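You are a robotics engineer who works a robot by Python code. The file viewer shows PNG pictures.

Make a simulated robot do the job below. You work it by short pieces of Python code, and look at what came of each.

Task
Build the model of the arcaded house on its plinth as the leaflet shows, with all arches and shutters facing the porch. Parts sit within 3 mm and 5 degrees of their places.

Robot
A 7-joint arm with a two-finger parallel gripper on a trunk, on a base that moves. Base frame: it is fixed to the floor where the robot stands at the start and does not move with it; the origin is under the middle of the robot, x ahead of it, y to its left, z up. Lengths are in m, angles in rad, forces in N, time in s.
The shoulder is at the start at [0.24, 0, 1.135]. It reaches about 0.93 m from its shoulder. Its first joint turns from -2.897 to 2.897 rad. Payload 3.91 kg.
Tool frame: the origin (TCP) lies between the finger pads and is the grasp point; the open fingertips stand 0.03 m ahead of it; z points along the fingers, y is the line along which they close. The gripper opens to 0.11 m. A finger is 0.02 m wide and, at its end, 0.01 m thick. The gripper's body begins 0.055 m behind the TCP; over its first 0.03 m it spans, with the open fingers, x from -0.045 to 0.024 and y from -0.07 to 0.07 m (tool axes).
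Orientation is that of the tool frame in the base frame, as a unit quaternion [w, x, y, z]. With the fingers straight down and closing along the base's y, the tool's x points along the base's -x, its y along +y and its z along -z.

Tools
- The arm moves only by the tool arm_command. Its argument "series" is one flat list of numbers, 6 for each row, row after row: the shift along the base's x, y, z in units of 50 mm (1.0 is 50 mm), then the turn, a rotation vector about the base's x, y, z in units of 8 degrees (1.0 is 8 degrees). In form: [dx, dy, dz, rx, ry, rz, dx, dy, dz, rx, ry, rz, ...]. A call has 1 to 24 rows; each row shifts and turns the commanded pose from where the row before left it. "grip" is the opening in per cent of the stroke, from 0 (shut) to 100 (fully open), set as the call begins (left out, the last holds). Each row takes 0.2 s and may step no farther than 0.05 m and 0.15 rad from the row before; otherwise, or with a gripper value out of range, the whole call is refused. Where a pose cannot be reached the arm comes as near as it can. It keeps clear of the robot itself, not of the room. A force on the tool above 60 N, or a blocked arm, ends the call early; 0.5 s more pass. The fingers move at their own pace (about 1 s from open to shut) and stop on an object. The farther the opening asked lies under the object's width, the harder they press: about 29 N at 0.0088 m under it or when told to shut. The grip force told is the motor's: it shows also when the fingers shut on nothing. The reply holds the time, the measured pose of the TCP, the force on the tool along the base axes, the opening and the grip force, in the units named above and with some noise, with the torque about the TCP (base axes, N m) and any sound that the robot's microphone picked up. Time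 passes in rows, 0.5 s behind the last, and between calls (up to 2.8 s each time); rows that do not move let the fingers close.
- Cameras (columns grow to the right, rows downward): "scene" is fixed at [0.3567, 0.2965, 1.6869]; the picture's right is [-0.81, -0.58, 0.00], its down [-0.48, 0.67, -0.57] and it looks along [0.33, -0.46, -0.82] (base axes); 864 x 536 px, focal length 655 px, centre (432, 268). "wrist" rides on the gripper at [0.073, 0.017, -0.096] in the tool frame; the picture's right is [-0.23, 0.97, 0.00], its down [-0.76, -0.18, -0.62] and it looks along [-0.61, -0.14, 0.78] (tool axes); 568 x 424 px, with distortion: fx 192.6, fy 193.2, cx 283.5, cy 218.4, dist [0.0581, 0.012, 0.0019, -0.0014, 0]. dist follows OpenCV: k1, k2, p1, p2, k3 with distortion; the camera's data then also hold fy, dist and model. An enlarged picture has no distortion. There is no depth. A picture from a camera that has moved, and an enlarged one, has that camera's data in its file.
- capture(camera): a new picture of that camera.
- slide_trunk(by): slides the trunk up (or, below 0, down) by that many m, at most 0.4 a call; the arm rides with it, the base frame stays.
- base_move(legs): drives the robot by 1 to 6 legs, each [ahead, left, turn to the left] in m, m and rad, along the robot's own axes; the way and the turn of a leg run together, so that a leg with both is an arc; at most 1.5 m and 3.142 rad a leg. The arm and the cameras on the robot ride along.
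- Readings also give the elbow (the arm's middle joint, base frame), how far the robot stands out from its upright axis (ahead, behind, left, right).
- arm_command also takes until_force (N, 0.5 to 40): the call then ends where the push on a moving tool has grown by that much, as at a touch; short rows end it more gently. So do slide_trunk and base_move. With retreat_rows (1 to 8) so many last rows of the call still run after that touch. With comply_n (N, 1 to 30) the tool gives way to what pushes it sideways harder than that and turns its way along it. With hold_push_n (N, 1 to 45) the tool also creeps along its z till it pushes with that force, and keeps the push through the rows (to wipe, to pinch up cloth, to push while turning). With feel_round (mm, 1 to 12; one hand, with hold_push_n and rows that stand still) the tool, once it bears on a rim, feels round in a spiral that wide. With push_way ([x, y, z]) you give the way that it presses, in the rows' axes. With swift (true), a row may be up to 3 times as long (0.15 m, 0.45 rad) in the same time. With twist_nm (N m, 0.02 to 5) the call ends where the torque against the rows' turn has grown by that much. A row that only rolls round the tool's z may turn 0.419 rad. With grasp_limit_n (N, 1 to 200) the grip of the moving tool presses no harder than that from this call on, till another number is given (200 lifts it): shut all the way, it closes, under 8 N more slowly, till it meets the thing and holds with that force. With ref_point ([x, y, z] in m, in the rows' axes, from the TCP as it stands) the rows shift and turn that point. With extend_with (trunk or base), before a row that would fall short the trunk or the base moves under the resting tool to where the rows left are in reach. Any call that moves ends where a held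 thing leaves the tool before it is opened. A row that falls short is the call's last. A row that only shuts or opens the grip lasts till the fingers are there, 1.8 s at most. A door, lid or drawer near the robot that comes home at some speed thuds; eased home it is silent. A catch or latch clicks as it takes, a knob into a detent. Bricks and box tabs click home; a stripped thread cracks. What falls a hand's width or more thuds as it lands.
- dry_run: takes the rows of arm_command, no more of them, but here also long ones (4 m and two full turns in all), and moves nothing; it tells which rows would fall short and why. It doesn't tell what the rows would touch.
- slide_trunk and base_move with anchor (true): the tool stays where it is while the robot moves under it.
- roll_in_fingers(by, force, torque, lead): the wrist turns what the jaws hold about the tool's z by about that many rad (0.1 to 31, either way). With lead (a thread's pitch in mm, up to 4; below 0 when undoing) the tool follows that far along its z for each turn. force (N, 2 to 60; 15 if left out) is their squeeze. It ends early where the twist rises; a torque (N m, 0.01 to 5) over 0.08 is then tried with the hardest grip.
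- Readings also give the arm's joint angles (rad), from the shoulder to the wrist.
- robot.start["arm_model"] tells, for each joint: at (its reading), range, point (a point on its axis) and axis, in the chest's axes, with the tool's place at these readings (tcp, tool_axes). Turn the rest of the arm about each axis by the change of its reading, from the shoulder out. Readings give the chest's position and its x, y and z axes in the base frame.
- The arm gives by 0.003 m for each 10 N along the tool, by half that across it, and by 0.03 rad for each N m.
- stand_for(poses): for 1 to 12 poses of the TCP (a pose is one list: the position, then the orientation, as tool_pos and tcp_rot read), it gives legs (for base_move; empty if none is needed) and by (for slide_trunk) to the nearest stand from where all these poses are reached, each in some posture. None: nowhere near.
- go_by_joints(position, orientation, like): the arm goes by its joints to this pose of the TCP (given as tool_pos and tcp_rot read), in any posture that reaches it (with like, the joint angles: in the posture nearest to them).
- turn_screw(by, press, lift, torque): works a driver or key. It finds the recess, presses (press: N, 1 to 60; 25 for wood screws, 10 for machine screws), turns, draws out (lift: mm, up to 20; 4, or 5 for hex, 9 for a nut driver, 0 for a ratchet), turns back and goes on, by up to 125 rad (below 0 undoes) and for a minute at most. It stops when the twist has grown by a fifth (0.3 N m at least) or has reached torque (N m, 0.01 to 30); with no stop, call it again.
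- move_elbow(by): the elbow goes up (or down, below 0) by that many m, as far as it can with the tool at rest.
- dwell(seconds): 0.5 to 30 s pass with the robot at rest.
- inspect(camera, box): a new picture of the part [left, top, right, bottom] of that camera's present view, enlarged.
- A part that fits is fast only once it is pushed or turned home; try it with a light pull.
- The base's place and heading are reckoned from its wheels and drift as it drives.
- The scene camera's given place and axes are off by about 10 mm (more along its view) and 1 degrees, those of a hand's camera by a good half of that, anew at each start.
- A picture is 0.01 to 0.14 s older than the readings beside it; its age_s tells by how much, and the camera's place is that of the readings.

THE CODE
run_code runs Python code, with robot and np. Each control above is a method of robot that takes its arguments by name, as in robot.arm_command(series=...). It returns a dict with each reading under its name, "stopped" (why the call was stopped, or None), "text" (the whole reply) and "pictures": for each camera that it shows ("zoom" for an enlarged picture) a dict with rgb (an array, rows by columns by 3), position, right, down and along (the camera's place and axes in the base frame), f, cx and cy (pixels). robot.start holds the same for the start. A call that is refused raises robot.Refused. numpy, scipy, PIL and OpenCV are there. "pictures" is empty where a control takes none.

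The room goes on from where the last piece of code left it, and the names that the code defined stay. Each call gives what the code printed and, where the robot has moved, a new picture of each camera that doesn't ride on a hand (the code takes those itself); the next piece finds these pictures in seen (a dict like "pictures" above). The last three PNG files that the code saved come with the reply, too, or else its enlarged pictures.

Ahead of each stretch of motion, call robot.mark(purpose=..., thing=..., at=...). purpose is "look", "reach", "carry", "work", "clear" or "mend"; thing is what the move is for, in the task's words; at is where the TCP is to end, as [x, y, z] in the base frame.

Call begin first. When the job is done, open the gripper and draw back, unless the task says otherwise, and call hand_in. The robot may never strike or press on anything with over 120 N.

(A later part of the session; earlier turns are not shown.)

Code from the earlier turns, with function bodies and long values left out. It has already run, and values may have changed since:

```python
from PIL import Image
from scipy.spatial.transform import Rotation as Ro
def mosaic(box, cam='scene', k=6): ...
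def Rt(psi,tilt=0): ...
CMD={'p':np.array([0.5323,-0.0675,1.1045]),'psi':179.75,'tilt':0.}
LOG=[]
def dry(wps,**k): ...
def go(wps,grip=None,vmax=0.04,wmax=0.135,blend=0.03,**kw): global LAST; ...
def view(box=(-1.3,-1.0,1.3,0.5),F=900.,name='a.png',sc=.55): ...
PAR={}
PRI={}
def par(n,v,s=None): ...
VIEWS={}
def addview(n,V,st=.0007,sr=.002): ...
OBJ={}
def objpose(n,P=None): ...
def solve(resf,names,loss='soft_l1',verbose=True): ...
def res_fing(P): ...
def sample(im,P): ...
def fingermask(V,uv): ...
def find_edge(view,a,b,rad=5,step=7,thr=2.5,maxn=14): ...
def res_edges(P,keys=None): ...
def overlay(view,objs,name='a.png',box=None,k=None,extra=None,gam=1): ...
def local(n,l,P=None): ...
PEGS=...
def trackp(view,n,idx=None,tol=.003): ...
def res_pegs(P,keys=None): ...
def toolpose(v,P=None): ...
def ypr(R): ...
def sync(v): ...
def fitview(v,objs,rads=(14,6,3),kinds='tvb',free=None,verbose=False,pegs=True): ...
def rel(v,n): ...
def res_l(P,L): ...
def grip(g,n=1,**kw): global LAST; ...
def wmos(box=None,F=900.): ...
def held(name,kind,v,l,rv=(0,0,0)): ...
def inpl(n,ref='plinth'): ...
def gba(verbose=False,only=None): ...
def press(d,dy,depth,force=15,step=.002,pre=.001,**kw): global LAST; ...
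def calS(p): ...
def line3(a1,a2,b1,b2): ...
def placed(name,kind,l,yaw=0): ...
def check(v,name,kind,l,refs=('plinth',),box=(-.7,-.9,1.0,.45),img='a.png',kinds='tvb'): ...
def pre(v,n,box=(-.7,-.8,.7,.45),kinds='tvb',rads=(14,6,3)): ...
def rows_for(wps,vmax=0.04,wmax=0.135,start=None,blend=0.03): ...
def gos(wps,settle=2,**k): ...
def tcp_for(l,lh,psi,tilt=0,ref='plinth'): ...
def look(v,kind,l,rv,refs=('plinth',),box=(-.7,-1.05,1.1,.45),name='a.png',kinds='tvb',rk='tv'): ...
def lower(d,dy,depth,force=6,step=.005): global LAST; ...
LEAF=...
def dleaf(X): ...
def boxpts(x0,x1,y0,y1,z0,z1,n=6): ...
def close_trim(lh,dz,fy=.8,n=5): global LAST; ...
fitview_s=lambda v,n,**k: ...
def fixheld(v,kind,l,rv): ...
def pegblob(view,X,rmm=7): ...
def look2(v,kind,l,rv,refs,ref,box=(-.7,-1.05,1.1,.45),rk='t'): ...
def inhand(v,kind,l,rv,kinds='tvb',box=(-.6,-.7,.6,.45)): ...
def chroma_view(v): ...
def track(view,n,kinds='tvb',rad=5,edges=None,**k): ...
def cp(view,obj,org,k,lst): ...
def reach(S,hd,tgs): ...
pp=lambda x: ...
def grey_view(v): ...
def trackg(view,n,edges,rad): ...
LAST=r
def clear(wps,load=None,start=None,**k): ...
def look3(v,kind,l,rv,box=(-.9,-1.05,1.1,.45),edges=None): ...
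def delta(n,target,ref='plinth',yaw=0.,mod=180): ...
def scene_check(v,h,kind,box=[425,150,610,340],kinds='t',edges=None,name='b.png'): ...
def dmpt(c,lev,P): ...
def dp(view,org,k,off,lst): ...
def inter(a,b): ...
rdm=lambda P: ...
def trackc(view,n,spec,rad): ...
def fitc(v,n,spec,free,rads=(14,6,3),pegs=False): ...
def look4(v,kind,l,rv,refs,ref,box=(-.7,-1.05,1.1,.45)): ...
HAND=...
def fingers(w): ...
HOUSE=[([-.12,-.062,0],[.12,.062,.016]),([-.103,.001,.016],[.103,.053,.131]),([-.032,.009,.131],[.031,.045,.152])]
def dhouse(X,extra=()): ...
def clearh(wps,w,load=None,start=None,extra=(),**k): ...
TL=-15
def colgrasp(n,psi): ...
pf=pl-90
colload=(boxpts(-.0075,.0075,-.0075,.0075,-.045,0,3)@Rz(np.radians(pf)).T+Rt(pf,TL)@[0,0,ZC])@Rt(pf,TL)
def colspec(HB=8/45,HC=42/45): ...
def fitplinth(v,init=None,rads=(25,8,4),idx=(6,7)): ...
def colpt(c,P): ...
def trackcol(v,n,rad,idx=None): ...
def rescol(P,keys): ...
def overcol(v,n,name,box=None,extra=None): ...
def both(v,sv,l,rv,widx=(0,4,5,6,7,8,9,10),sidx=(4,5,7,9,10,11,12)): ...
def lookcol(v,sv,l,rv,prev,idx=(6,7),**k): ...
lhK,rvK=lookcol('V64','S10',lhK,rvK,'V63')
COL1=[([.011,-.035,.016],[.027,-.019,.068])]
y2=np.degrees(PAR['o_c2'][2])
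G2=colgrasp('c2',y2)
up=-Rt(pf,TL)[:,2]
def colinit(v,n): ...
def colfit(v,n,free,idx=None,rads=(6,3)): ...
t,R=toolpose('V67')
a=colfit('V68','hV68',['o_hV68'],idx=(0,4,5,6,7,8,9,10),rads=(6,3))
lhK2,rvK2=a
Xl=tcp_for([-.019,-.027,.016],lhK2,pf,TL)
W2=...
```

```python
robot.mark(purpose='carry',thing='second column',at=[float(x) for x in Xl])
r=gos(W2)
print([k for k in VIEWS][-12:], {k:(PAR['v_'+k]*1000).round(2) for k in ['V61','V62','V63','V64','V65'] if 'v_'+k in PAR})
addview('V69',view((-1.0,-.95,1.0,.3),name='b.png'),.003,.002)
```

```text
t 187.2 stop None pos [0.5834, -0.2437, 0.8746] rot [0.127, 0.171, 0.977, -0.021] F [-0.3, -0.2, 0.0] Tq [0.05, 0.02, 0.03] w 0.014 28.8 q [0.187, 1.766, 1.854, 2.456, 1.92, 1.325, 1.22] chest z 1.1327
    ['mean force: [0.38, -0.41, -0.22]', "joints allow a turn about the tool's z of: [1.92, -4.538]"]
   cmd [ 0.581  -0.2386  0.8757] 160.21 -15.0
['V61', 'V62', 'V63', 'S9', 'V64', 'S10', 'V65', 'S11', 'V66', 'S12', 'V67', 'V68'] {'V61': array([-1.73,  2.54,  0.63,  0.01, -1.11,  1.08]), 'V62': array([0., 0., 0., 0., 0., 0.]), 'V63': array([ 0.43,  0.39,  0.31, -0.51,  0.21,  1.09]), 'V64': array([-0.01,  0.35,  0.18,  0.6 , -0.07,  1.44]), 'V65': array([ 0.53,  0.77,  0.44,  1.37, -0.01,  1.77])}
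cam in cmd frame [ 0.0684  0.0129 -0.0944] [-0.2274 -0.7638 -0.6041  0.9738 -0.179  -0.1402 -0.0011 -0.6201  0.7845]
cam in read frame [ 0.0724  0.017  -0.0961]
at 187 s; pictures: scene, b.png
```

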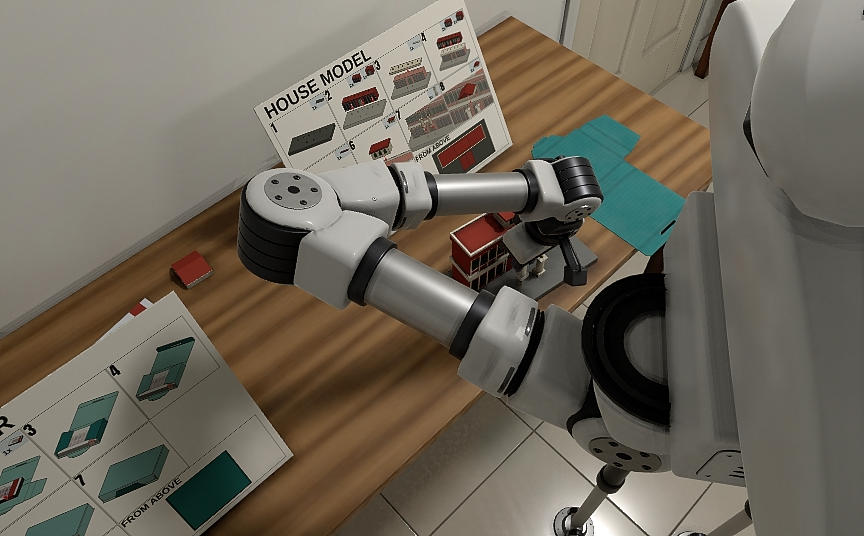

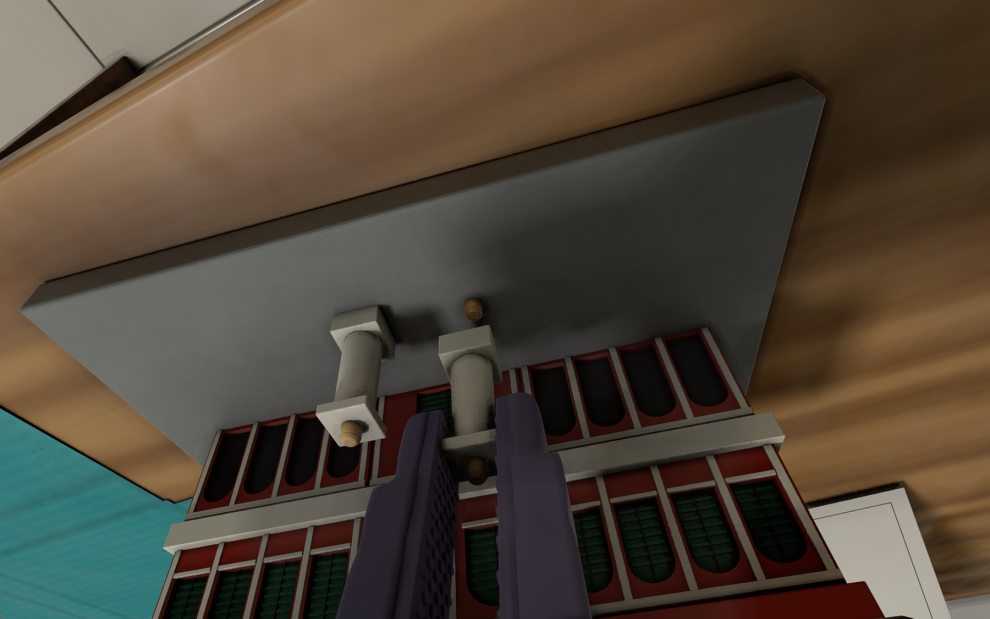

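```python
print(PEGS['plinth'][6:])
fitplinth('V69',init=PAR['v_V63'],rads=(25,12,6,4),idx=(6,))
addview('S13',mosaic([490,230,590,310]))
aa=both('V69','S13',lhK2,rvK2)
d,dy=delta('hV69',[-.019,-.027,.026],mod=90);print(d*1000,dy)
print('wrist-only', inpl('hV69'))
held('tmp','col','V69',lhK2,rvK2);print(inpl('tmp'))
```

```text
[(-0.019, -0.027, 0.0184), (0.019, -0.027, 0.0184)]
V69 [ 0.5  0.8 -0.9  1.4 -0.5 -0.1] [-0.  -0.5] [ 0.1416  0.8586  1.105  -0.8038  0.2358  1.3828]
[ 1.2  0.9 -0.3 -1.6  4.2  3.  -0.2  0.2 -0.9 -0.4 -1.6 -2.7 -0.2 -0.7  1.8  0.9] [-0.1  0.1 -1.   2.6 -0.4 -0.1 -0.7 -0.7  0.9 -0.3 -0.2  0.7  0.6  0.7]
in hand [12.13  0.14 51.45] [ -0.74 -15.12  -0.06] in plinth [-16.81 -24.34  35.66] [ -0.83   0.42 -89.87]
[-1.7639  2.9637 -9.6564] -0.12597593343454605
wrist-only (array([-16.8093, -24.3362,  35.6564]), array([ -0.8259,   0.4248, -89.8741]))
(array([-16.9418, -24.7201,  36.1624]), array([ -0.1303,   0.1681, -90.0158]))
at 187 s; pictures: a.png
```

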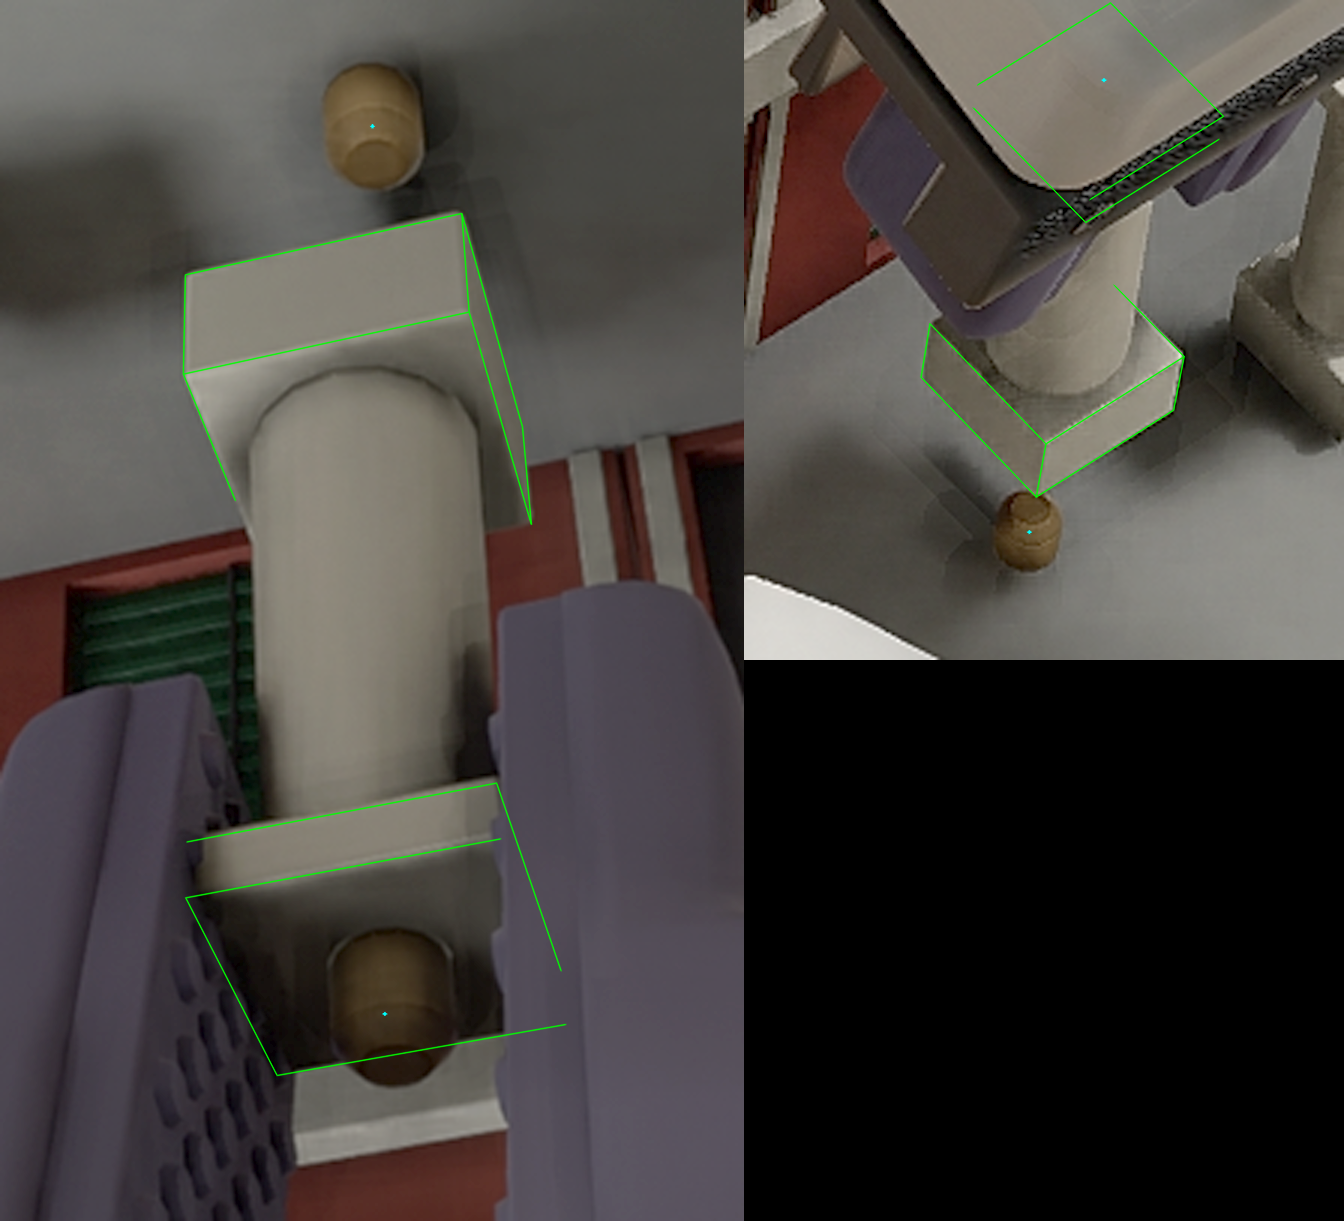

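```python
r=gos([(CMD['p']+d,CMD['psi']+dy*.5,TL)],vmax=.008)
aa=lookcol('V70','S14',aa[0],aa[1],'V69',idx=(6,))
d,dy=delta('hV70',[-.019,-.027,.016],mod=90);print(d*1000,dy)
```

```text
t 188.3 stop None pos [0.5801, -0.2414, 0.8644] rot [0.128, 0.17, 0.977, -0.021] F [0.3, -0.2, -0.7] Tq [0.01, 0.01, 0.02] w 0.014 28.7 q [0.197, 1.749, 1.887, 2.456, 1.958, 1.321, 1.203] chest z 1.1327
    ['mean force: [0.05, 0.08, 0.26]', "joints allow a turn about the tool's z of: [1.92, -4.538]"]
   cmd [ 0.5792 -0.2356  0.866 ] 160.15 -15.0
cam in cmd frame [ 0.0694  0.0108 -0.093 ] [-0.2243 -0.7643 -0.6048  0.9746 -0.1768 -0.1381 -0.0014 -0.6203  0.7845]
cam in read frame [ 0.0718  0.0164 -0.0951]
V70 [-0.1  0.1 -0.9  1.3 -0.2  0.3] [] [ 0.4581  0.6574  1.0325 -0.151  -0.2728  0.9704]
[ 2.2  0.7  0.7 -1.3 -0.8  3.3  0.8  0.9 -0.6 -0.5 -0.8 -2.6  0.2 -0.2 -1.1  1.8] [ 0.5 -0.6 -1.   2.1 -0.5 -0.4 -0.5 -0.9  0.3 -0.2 -0.9  0.6  0.9  0.4]
in hand [12.01  0.12 52.04] [ -1.14 -15.46  -0.12] in plinth [-17.1  -26.88  23.89] [ -1.39   0.51 -89.78]
[ 0.5341  1.832  -7.8943] -0.21976838885021266
at 188 s; pictures: scene, a.png
```

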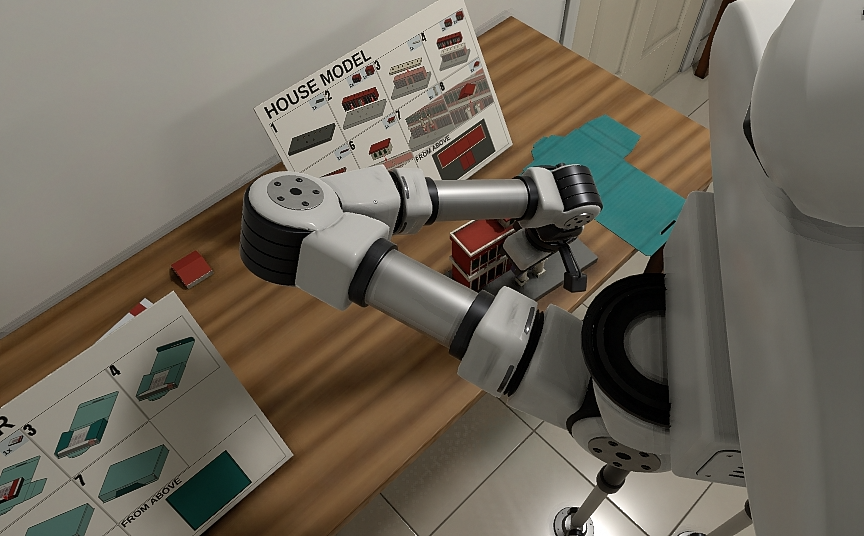

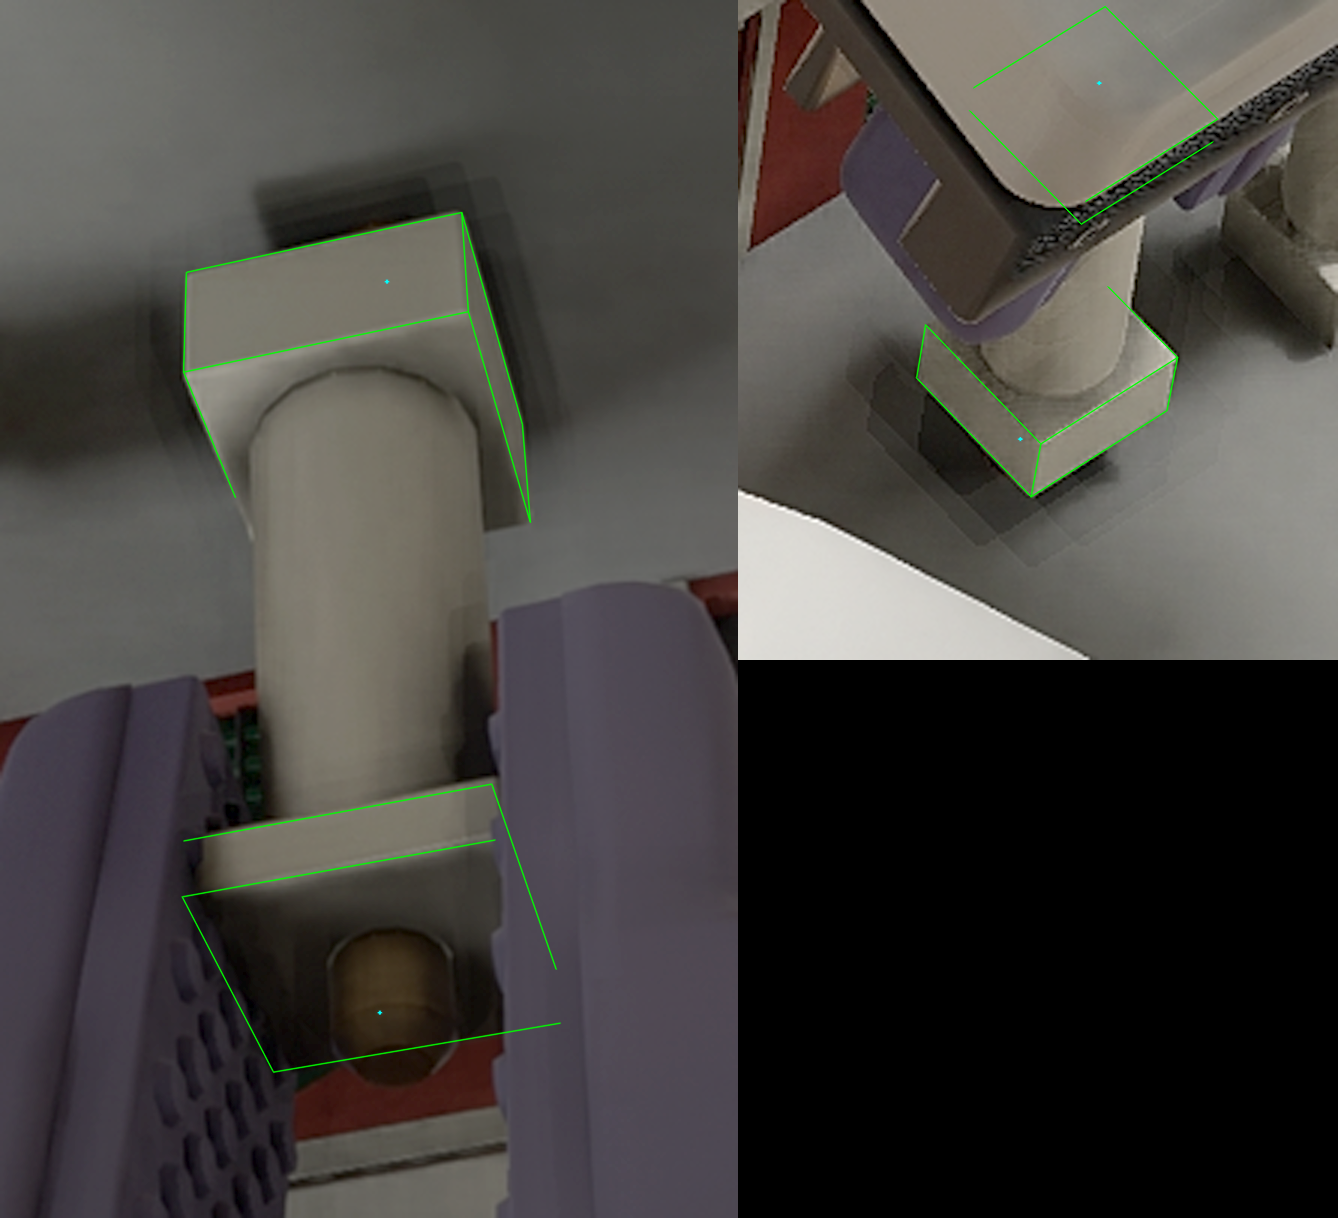

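```python
r=gos([(CMD['p']+[d[0],d[1],0],CMD['psi'],TL)],vmax=.008)
aa=lookcol('V71','S15',lhK2+[-.0002,-.0001,.0006],np.array([-.5,-15,-.1]),'V70',idx=(6,))
d,dy=delta('hV71',[-.019,-.027,.016],mod=90);print(d*1000,dy)
```

```text
t 189.2 stop None pos [0.5806, -0.24, 0.8633] rot [0.128, 0.17, 0.977, -0.021] F [-0.4, -0.6, 0.0] Tq [-0.02, -0.03, 0.0] w 0.014 28.9 q [0.19, 1.751, 1.888, 2.461, 1.96, 1.319, 1.201] chest z 1.1327
    ['mean force: [0.25, -0.02, -0.41]', "joints allow a turn about the tool's z of: [1.92, -4.538]"]
   cmd [ 0.5797 -0.2338  0.866 ] 160.15 -15.0
cam in cmd frame [ 0.0705  0.011  -0.0948] [-0.2263 -0.7638 -0.6045  0.9741 -0.1795 -0.138  -0.0031 -0.62    0.7846]
cam in read frame [ 0.0727  0.017  -0.098 ]
V71 [-0.7  0.9 -1.   1.5 -0.3  0.4] [] [ 0.8209  0.163  -0.2121 -0.7488 -0.02    2.3696]
[ 2.4  1.2  1.  -0.8 -0.7  3.9  1.1  1.7 -0.8 -0.4 -0.9 -2.3  0.2  0.  -0.9  2. ] [ 0.  -0.7 -1.5  1.7 -1.  -0.5 -0.3 -0.9  0.6 -0.3 -1.1  0.1  0.7 -0. ]
in hand [11.93  0.08 52.38] [ -0.96 -15.65  -0.01] in plinth [-18.98 -27.81  23.72] [ -1.46   0.29 -89.71]
[ 0.7664 -0.2517 -7.7234] -0.2908172129766342
at 189 s; pictures: scene, a.png
```

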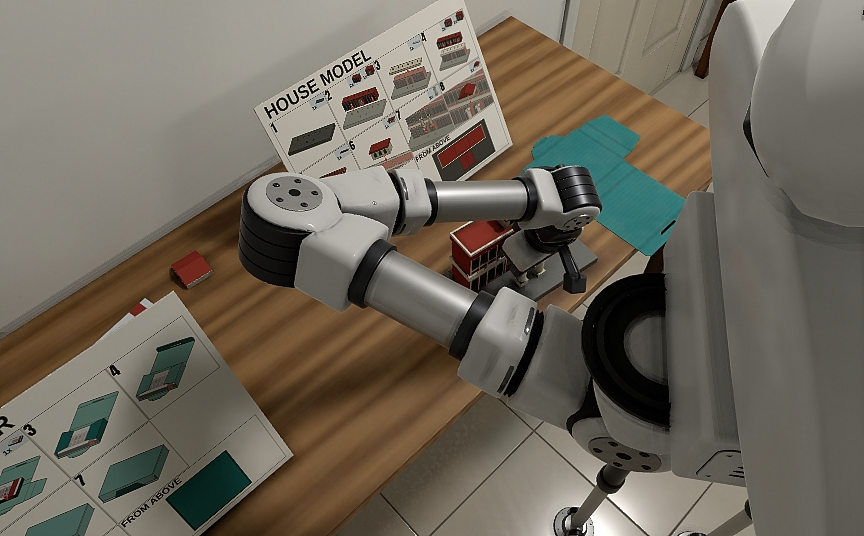

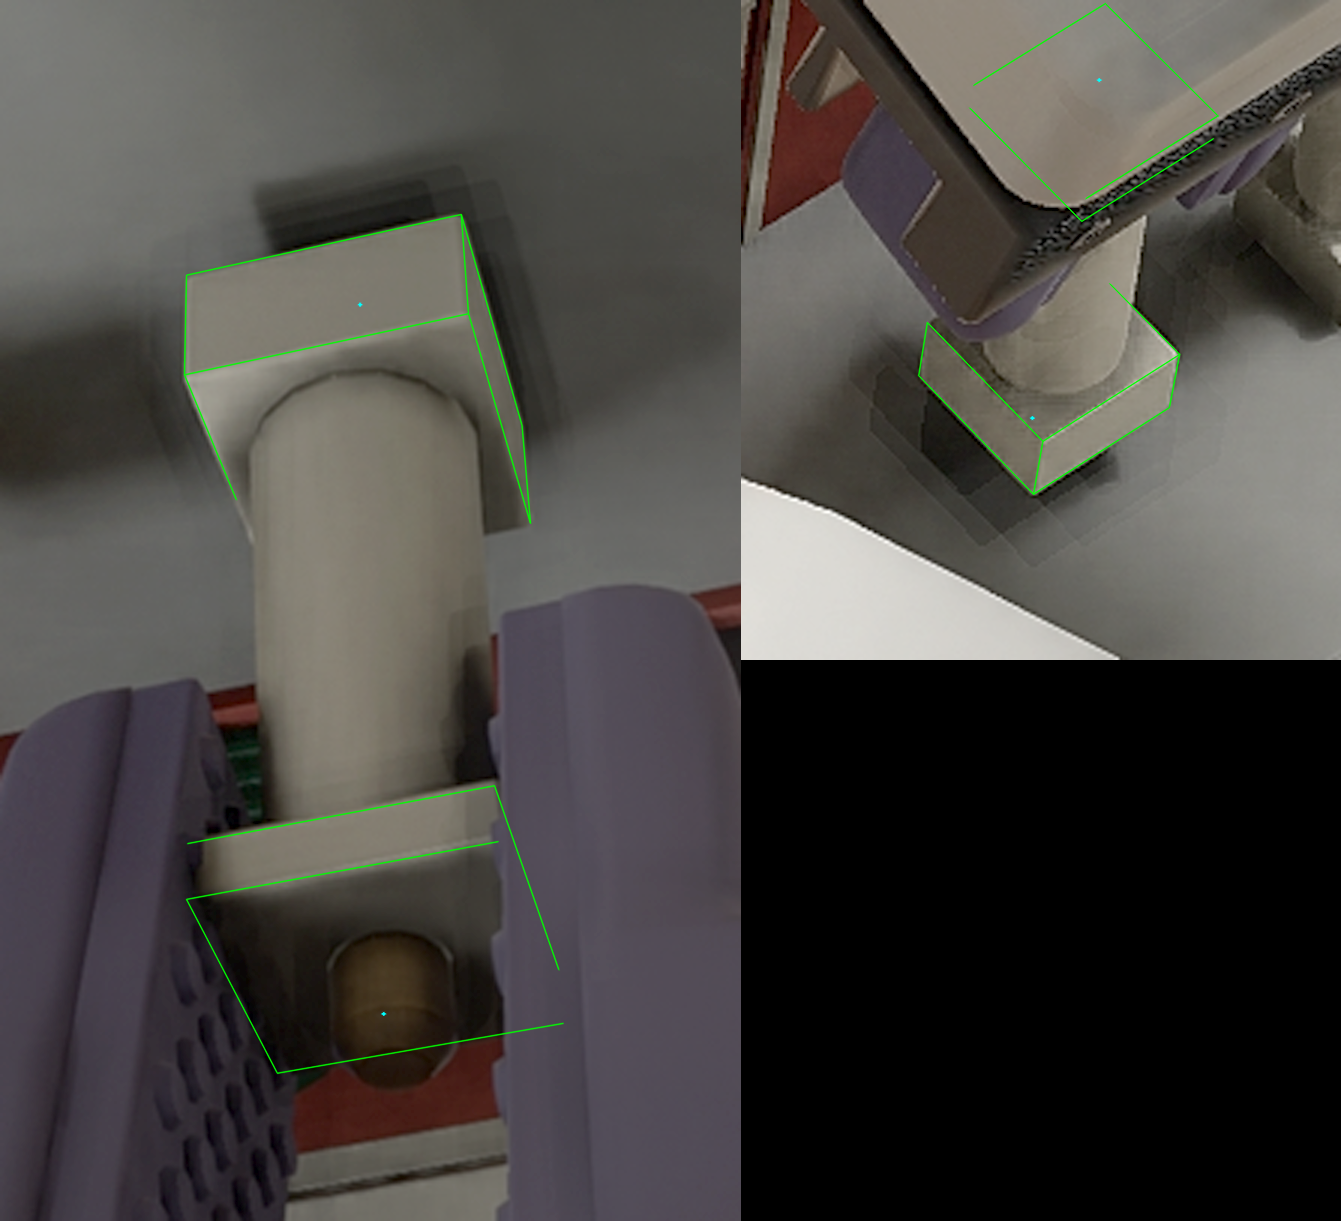

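```python
d2=d*np.array([1.1,1.1,1])
r=press(d2,0,-d[2]+.003,force=9,pre=.0003)
aa=lookcol('V72','S16',lhK2+[-.0002,-.0001,.0006],np.array([-.5,-15,-.1]),'V71',idx=(6,))
d,dy=delta('hV72',[-.019,-.027,.016],mod=90);print(d*1000,dy)
```

```text
t 191.4 stop None pos [0.5816, -0.2386, 0.8556] rot [0.129, 0.17, 0.977, -0.021] F [-0.2, 0.1, 6.1] Tq [0.0, 0.02, 0.01] w 0.014 29.3 q [0.195, 1.738, 1.911, 2.452, 1.986, 1.314, 1.199] chest z 1.1328
    ['mean force: [0.33, 0.53, 6.23]', "joints allow a turn about the tool's z of: [1.92, -4.538]"]
   cmd [ 0.5806 -0.2341  0.8553]
cam in cmd frame [ 0.0695  0.0113 -0.0948] [-0.2243 -0.7636 -0.6054  0.9746 -0.1765 -0.1384 -0.0012 -0.621   0.7837]
cam in read frame [ 0.0719  0.0157 -0.0951]
V72 [-0.1  0.1 -1.   1.7 -0.2  0.2] [] [ 0.745   0.611   2.2134 -0.2319 -0.4002  1.0699]
[ 1.5  3.4  0.7 -0.5 -0.5 -2.   0.5  1.4  0.2 -0.2 -0.7 -1.2 -0.2 -0.2 -1.9  0.1] [ 0.6 -0.1 -1.3  2.8 -0.4 -0.3 -1.7 -1.   0.9 -0.7 -0.1  2.1  0.5  0.5]
in hand [12.01  0.09 51.89] [ -0.54 -15.2    0.15] in plinth [-19.47 -26.29  16.34] [ -0.62   0.25 -89.6 ]
[-0.8226 -0.201  -0.339 ] -0.4006097585603925
at 191 s; pictures: scene, a.png
```

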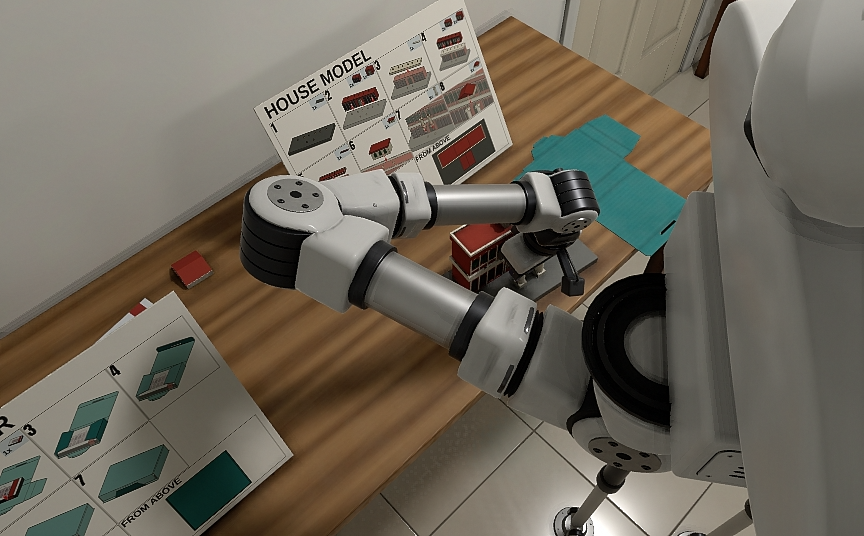

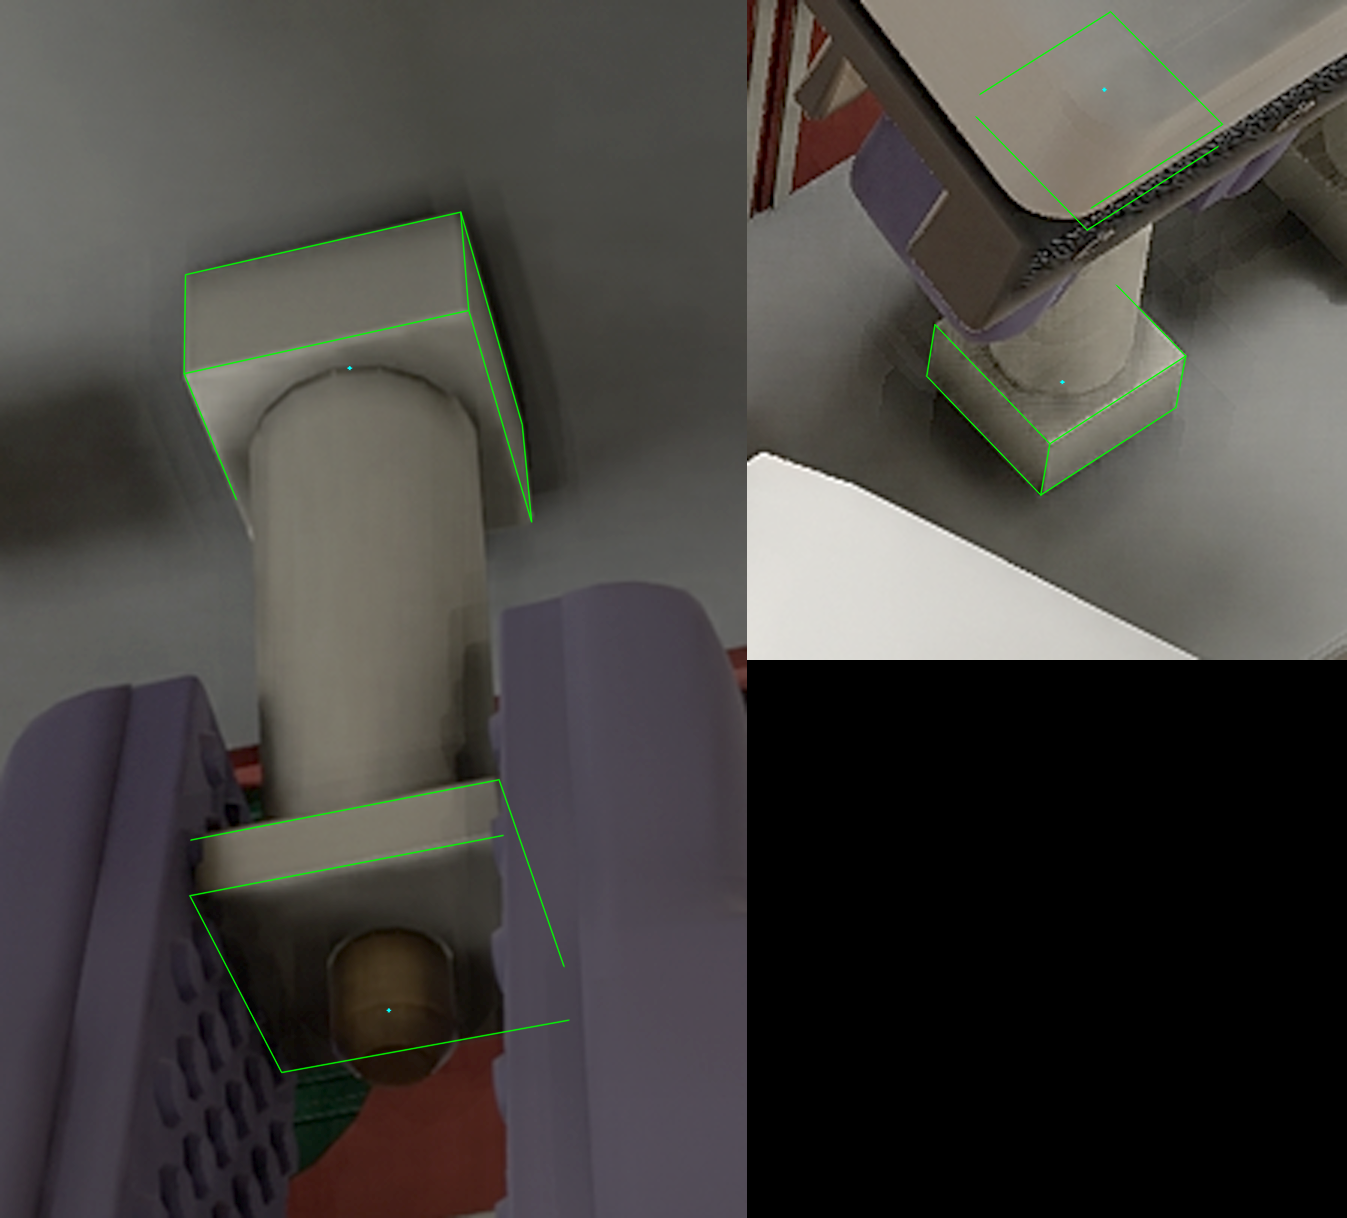

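```python
print(up, PAR['o_porch'], [k for k in PAR if not k.startswith('v_') and not k.startswith('o_')])
print(HAND.min(0),HAND.max(0))
addview('S17',mosaic([150,230,240,310]))
Image.fromarray(VIEWS['S17']['rgb']).resize((1080,960),Image.LANCZOS).save('a.png')
```

```text
[-0.2435  0.0876  0.9659] [1.0594 0.0363 2.8836] ['he', 'sc', 'T', 'd_plinth', 'd_wing', 'd_uwing', 'd_mid', 'd_mid2', 'd_slab', 'd_roof', 'd_dormer', 'd_porch', 'd_col', 'fing', 'd_upper', 'dm', 'cs']
[-0.046 -0.058 -0.16 ] [ 0.105  0.058 -0.062]
at 191 s; pictures: a.png
```

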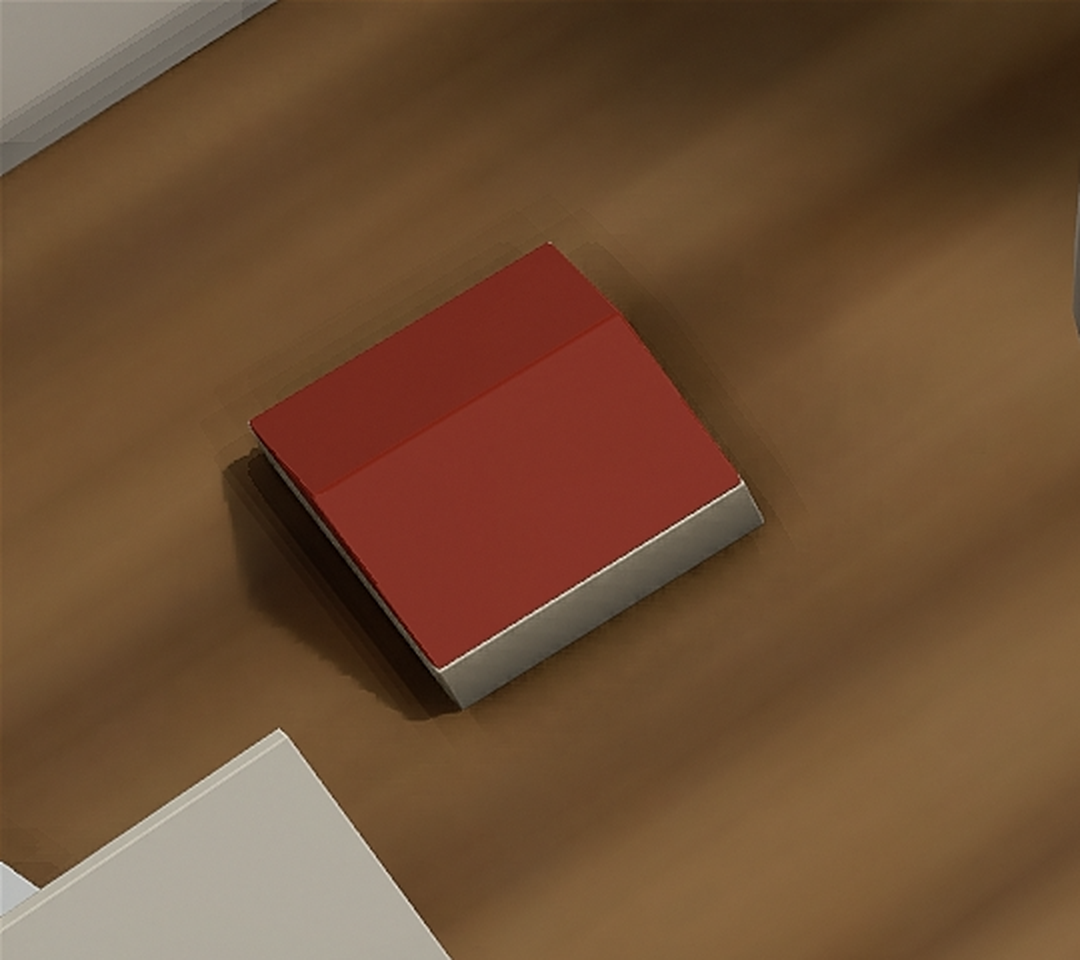

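```python
p0=CMD['p'].copy()
tgt=p0+up*.015+[0,0,.042]
robot.mark(purpose='clear',thing='second column',at=[float(x) for x in tgt])
r=grip(24)
r=go([(p0+up*.015+[0,0,.006],CMD['psi'],TL),(tgt,CMD['psi'],TL)],vmax=.02)
addview('V73',view((-1.0,-.95,1.0,.3),name='b.png'),.003,.002)
fitplinth('V73',init=PAR['v_V69'],rads=(25,12,6,4),idx=())
print(PAR['d_porch'],LEAF,HOUSE)
```

```text
t 192.6 stop None pos [0.5816, -0.2385, 0.8557] rot [0.128, 0.17, 0.977, -0.021] F [0.3, -0.1, 0.4] Tq [-0.02, 0.02, -0.03] w 0.0272 0.0 q [0.195, 1.738, 1.911, 2.452, 1.983, 1.312, 1.199] chest z 1.1327
    ['mean force: [0.12, -0.12, -0.09]', "joints allow a turn about the tool's z of: [1.92, -4.538]"]
t 194.0 stop None pos [0.5771, -0.2372, 0.9125] rot [0.129, 0.17, 0.977, -0.021] F [0.5, -0.2, 0.7] Tq [0.01, -0.01, 0.01] w 0.0272 0.1 q [0.152, 1.824, 1.742, 2.494, 1.806, 1.347, 1.234] chest z 1.1327
    ["joints allow a turn about the tool's z of: [1.745, -4.363]"]
   cmd [ 0.5769 -0.2328  0.9118] 160.15 -15.0
cam in cmd frame [ 0.0706  0.0127 -0.0953] [-0.226  -0.7631 -0.6055  0.9742 -0.1785 -0.1387 -0.0022 -0.6212  0.7837]
cam in read frame [ 0.0724  0.0172 -0.0949]
V73 [-0.8  0.9 -0.7  0.9 -0.3  0.3] [] [ 0.0533 -0.6822  1.0126 -0.6583  0.0942  1.9199]
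[0.0553 0.0483 0.0101] [(array([ 0.8477, -0.105 ,  0.79  ]), array([ 0.7631, -0.5189,  0.79  ]), array([ 0.9939, -0.1348,  1.0526])), (array([0.7065, 0.1793, 0.79  ]), array([0.7923, 0.5926, 0.79  ]), array([0.852 , 0.1491, 1.0545]))] [([-0.12, -0.062, 0], [0.12, 0.062, 0.016]), ([-0.103, 0.001, 0.016], [0.103, 0.053, 0.131]), ([-0.032, 0.009, 0.131], [0.031, 0.045, 0.152])]
at 194 s; pictures: scene, b.png
```

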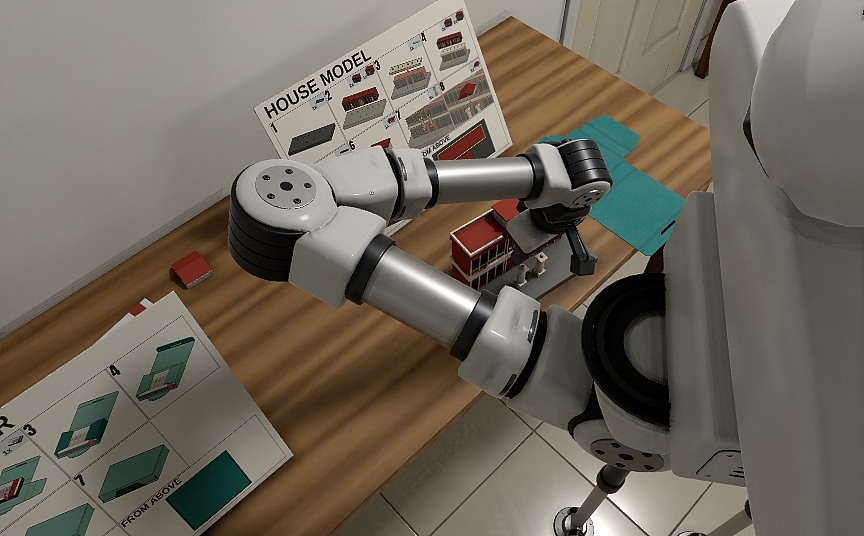

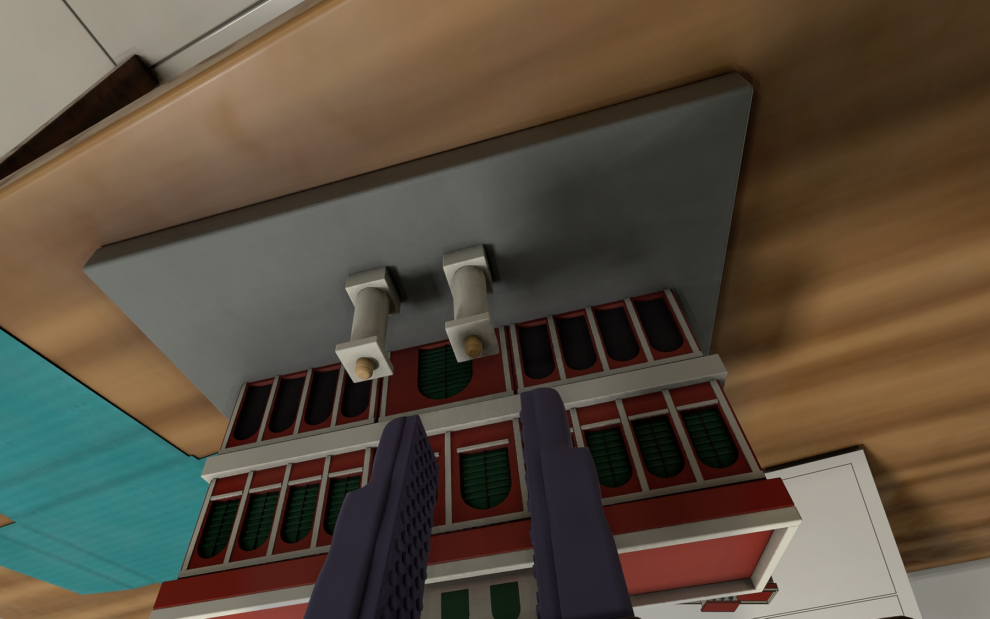

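```python
addview('S18',mosaic([490,230,590,310]))
t0,R0=objpose('plinth')
def mkcol(n,X,Y):
    t=local('plinth',[X,Y,.016]);OBJ[n]=dict(kind='col',mode='free');par('o_'+n,np.r_[t,np.radians(pf),0,0],[.002,.002,.0002,.05,.004,.004])
ims=[]
for n,(X,Y) in dict(cL=(-.0194,-.0265),cR=(.0189,-.0274)).items():
    mkcol(n,X,Y);keys=[('V73',n),('S18',n)]
    for rad in (8,4,3):
        trackcol('V73',n,rad,idx=range(11) if n=='cL' else range(11));trackcol('S18',n,rad,idx=(0,1,3,4,5,7,9,10,11,12));solve(lambda P:rescol(P,keys),['o_'+n],loss='cauchy',verbose=False)
    print(n,rescol(PAR,keys[:1]).round(1),rescol(PAR,keys[1:]).round(1),inpl(n))
    print('top',R0.T@(local(n,[0,0,.048])-t0)*1000)
    ims+= [overcol('V73',n,None),overcol('S18',n,None)]
Hm=max(i.shape[0] for i in ims)
Image.fromarray(np.hstack([np.pad(i,((0,Hm-i.shape[0]),(0,0),(0,0))) for i in ims])).save('a.png')
```

```text
cL [-0.5 -1.3  0.8  1.4  0.8  0.9 -0.7 -0.9  0.1  0.4 -1.1 -0.8 -0.1  0.4  2.1 -1.1  0.3  0.1  0.  -0.2  0.7 -0.7] [-0.4  3.  -0.1  0.  -0.7 -0.2  1.1  1.5 -0.7 -0.3 -1.2 -0.7  0.2 -1.8  0.8 -0.4  0.4  1.8  0.7  0.7] (array([-19.2023, -26.1458,  16.0571]), array([  0.0923,  -0.0914, -89.6767]))
top [-19.3003 -26.1466  64.057 ]
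cR [-0.2 -0.5  0.9  1.   0.5  1.5  0.1 -0.4 -0.   0.6 -1.4 -0.9 -0.   0.8 -0.   0.1  0.2  0.5  0.5 -0.5  0.6  0.2] [-0.1 -0.2 -0.4 -0.5 -1.7 -0.8  0.6  1.2 -0.9 -0.6 -1.4 -1.2 -1.6 -2.1  0.5 -0.8 -0.   1.4  0.4  0.4] (array([ 19.2288, -27.1194,  16.0028]), array([  0.0338,  -0.0169, -90.3447]))
top [ 19.2018 -27.1283  64.0028]
at 194 s; pictures: none, as the robot has not moved
```

```python
PGL=np.array([-.0193,-.02615]);PGR=np.array([.0192,-.02713])
COLS=COL1+[([-0.027,-0.035,0.016],[-0.011,-0.018,0.068])]
TP=-12.
yp=np.degrees(PAR['o_porch'][2])+90
def porchgrasp(h=.0038):
    return local('porch',[0,0,h])-Rt(yp,TP)@[0,0,.0228]
GP=porchgrasp();print(GP,yp)
WP=[([.575,-.17,.935],180,TL),([.66,-.05,.93],225,TP),([.85,.0,.91],yp,TP),([1.02,.03,.89],yp,TP),(GP+[0,0,.05],yp,TP)]
clear(WP);clearh(WP,.075,extra=COLS);dry(WP+[(GP,yp,TP)])
print(LAST['text'])
```

```text
[1.0581 0.0317 0.8134] 255.215251516737
rows 21 min clear hand,wrist,forearm,load [0.028 0.077 0.045 1.   ] at [18 17 20  0] reach 0.254 0.7
rows 21
[[  52   58   65   69   71   75   76   71   73   86   79   76   86  101  121  150  182  216  251  286  307  316]
 [  21   22   25   25   19    9   14   25   51   79  107  136  167  187  205  227  254  284  315  346  363  371]
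 [1000 1000 1000 1000 1000 1000 1000 1000 1000 1000 1000 1000 1000 1000 1000 1000 1000 1000 1000 1000 1000 1000]
 [ 281  286  296  299  295  281  266  253  239  224  196  167  138  107   86   79   56   31   28   39   47   54]
 [ 291  283  268  258  254  257  263  270  280  294  324  361  399  438  477  515  552  589  626  663  688  700]]
would fall short: row 3 (row 3: joint 4 at its end (1 is at the shoulder); short by 0.022 m and 0.105 rad; another posture of the arm reaches the last pose; with extend_with the robot looks for a place from which the rows are in reach)
time: 194.0
tool_pos: [0.5771, -0.2372, 0.9125]
tcp_rot: [0.129, 0.17, 0.977, -0.021]
force: [0.5, -0.2, 0.7]
wrist_torque: [0.01, -0.01, 0.01]
gripper_width: 0.0272
finger_force: 0.1
joint angles: [0.152, 1.824, 1.742, 2.494, 1.806, 1.347, 1.234]
elbow: [0.6976, 0.0809, 1.2149]
joints allow a turn about the tool's z of: [1.745, -4.363]
trunk travel left (down, up): [-0.647, 0.035]
robot x, y, heading: [0.1352, -0.0847, 0.437]
stands out: [0.655, 0.34, 0.34, 0.372]
chest position: [0.2607, -0.0268, 1.1327]
chest axes: [[0.9063, 0.4227, 0.0], [-0.4227, 0.9063, 0.0], [0.0, 0.0, 1.0]]
at 194 s; pictures: scene
```

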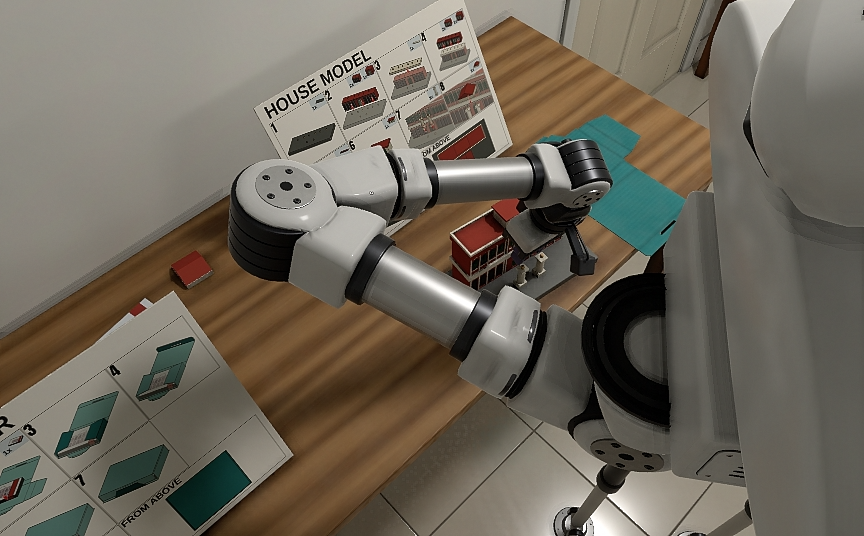

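```python
WP=[([.595,-.175,.918],167,-6),([.635,-.06,.915],192,-4),([.73,.02,.91],232,-9),([.88,.05,.90],yp,TP),([1.03,.04,.885],yp,TP),(GP+[0,0,.045],yp,TP)]
clear(WP);clearh(WP,.075,extra=COLS);dry(WP+[(GP,yp,TP)])
print(robot.stand_for(poses=[list(GP)+list(np.roll(Ro.from_matrix(Rt(yp,TP)).as_quat(),1))])['text'])
```

```text
rows 20 min clear hand,wrist,forearm,load [0.046 0.082 0.041 1.   ] at [17 14 18  0] reach 0.279 0.7
rows 20
[[  52   52   48   59   62   71   80   93  111  113  112  121  135  153  174  200  228  259  291  309  316]
 [  21   21   20   14   14   45   68   91  115  139  165  195  225  245  261  280  302  327  352  365  370]
 [1000 1000 1000 1000 1000 1000 1000 1000 1000 1000 1000 1000 1000 1000 1000 1000 1000 1000 1000 1000 1000]
 [ 281  277  269  261  254  230  208  191  173  152  132  109   90   82   81   76   55   46   49   51   55]
 [ 291  289  288  282  279  281  290  302  317  333  352  383  423  464  505  546  585  625  664  690  700]]
every row is in reach
legs: [[0.15, 0.0, 0.0]]
by: 0.0
at 194 s; pictures: scene
```

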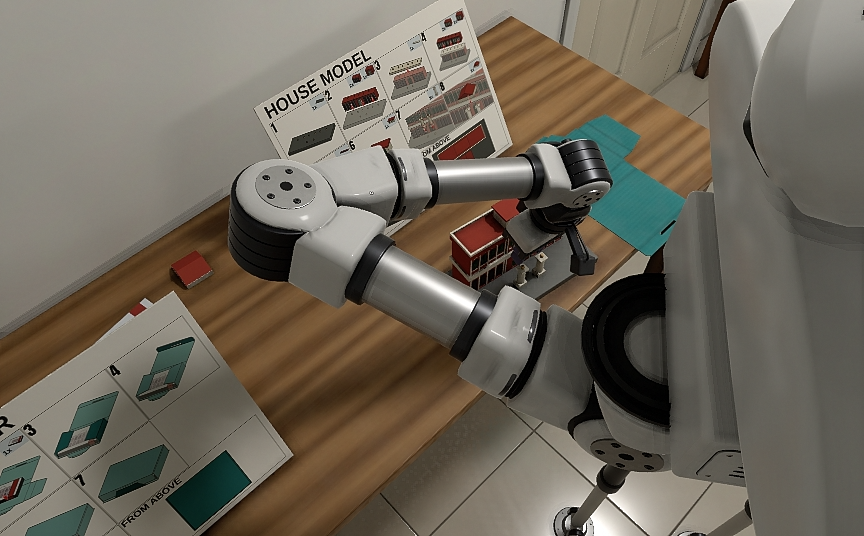

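```python
for c,r in LOG:
    if c['p'][0]>.85: print(r['time'],c['p'].round(3),round(c['psi']),c['tilt'],'elbow',r['elbow'],'base',r['robot x, y, heading'],'q',r['joint angles'],'chest z',r['chest position'][2])
rows,Q=rows_for(WP+[(GP,yp,TP)]);print(len(rows))
rr=robot.dry_run(series=rows.ravel().tolist());print({k:v for k,v in rr.items() if k!='pictures'})
```

```text
28.2 [0.87  0.08  0.822] 355 0.0 elbow [0.5287, 0.0094, 1.1227] base [0.06, -0.2638, -0.004] q [-0.979, 1.574, 1.944, 0.908, 1.33, 1.278, 0.185] chest z 1.133
62.1 [ 0.882 -0.631  0.85 ] 178 0.0 elbow [0.6487, -0.3544, 1.1082] base [0.06, -0.2638, -0.004] q [0.145, 1.527, 1.744, 0.822, 1.485, 1.417, 2.21] chest z 1.1301
133.7 [ 0.971 -0.052  0.845] 353 0.0 elbow [0.6827, 0.1547, 1.116] base [0.1351, -0.0847, 0.437] q [-0.065, 1.548, 1.768, 1.239, 1.529, 1.374, -0.606] chest z 1.1311
21
{'stopped': None, 'text': 'every row is in reach', 'every row is in reach': ''}
at 194 s; pictures: scene
```

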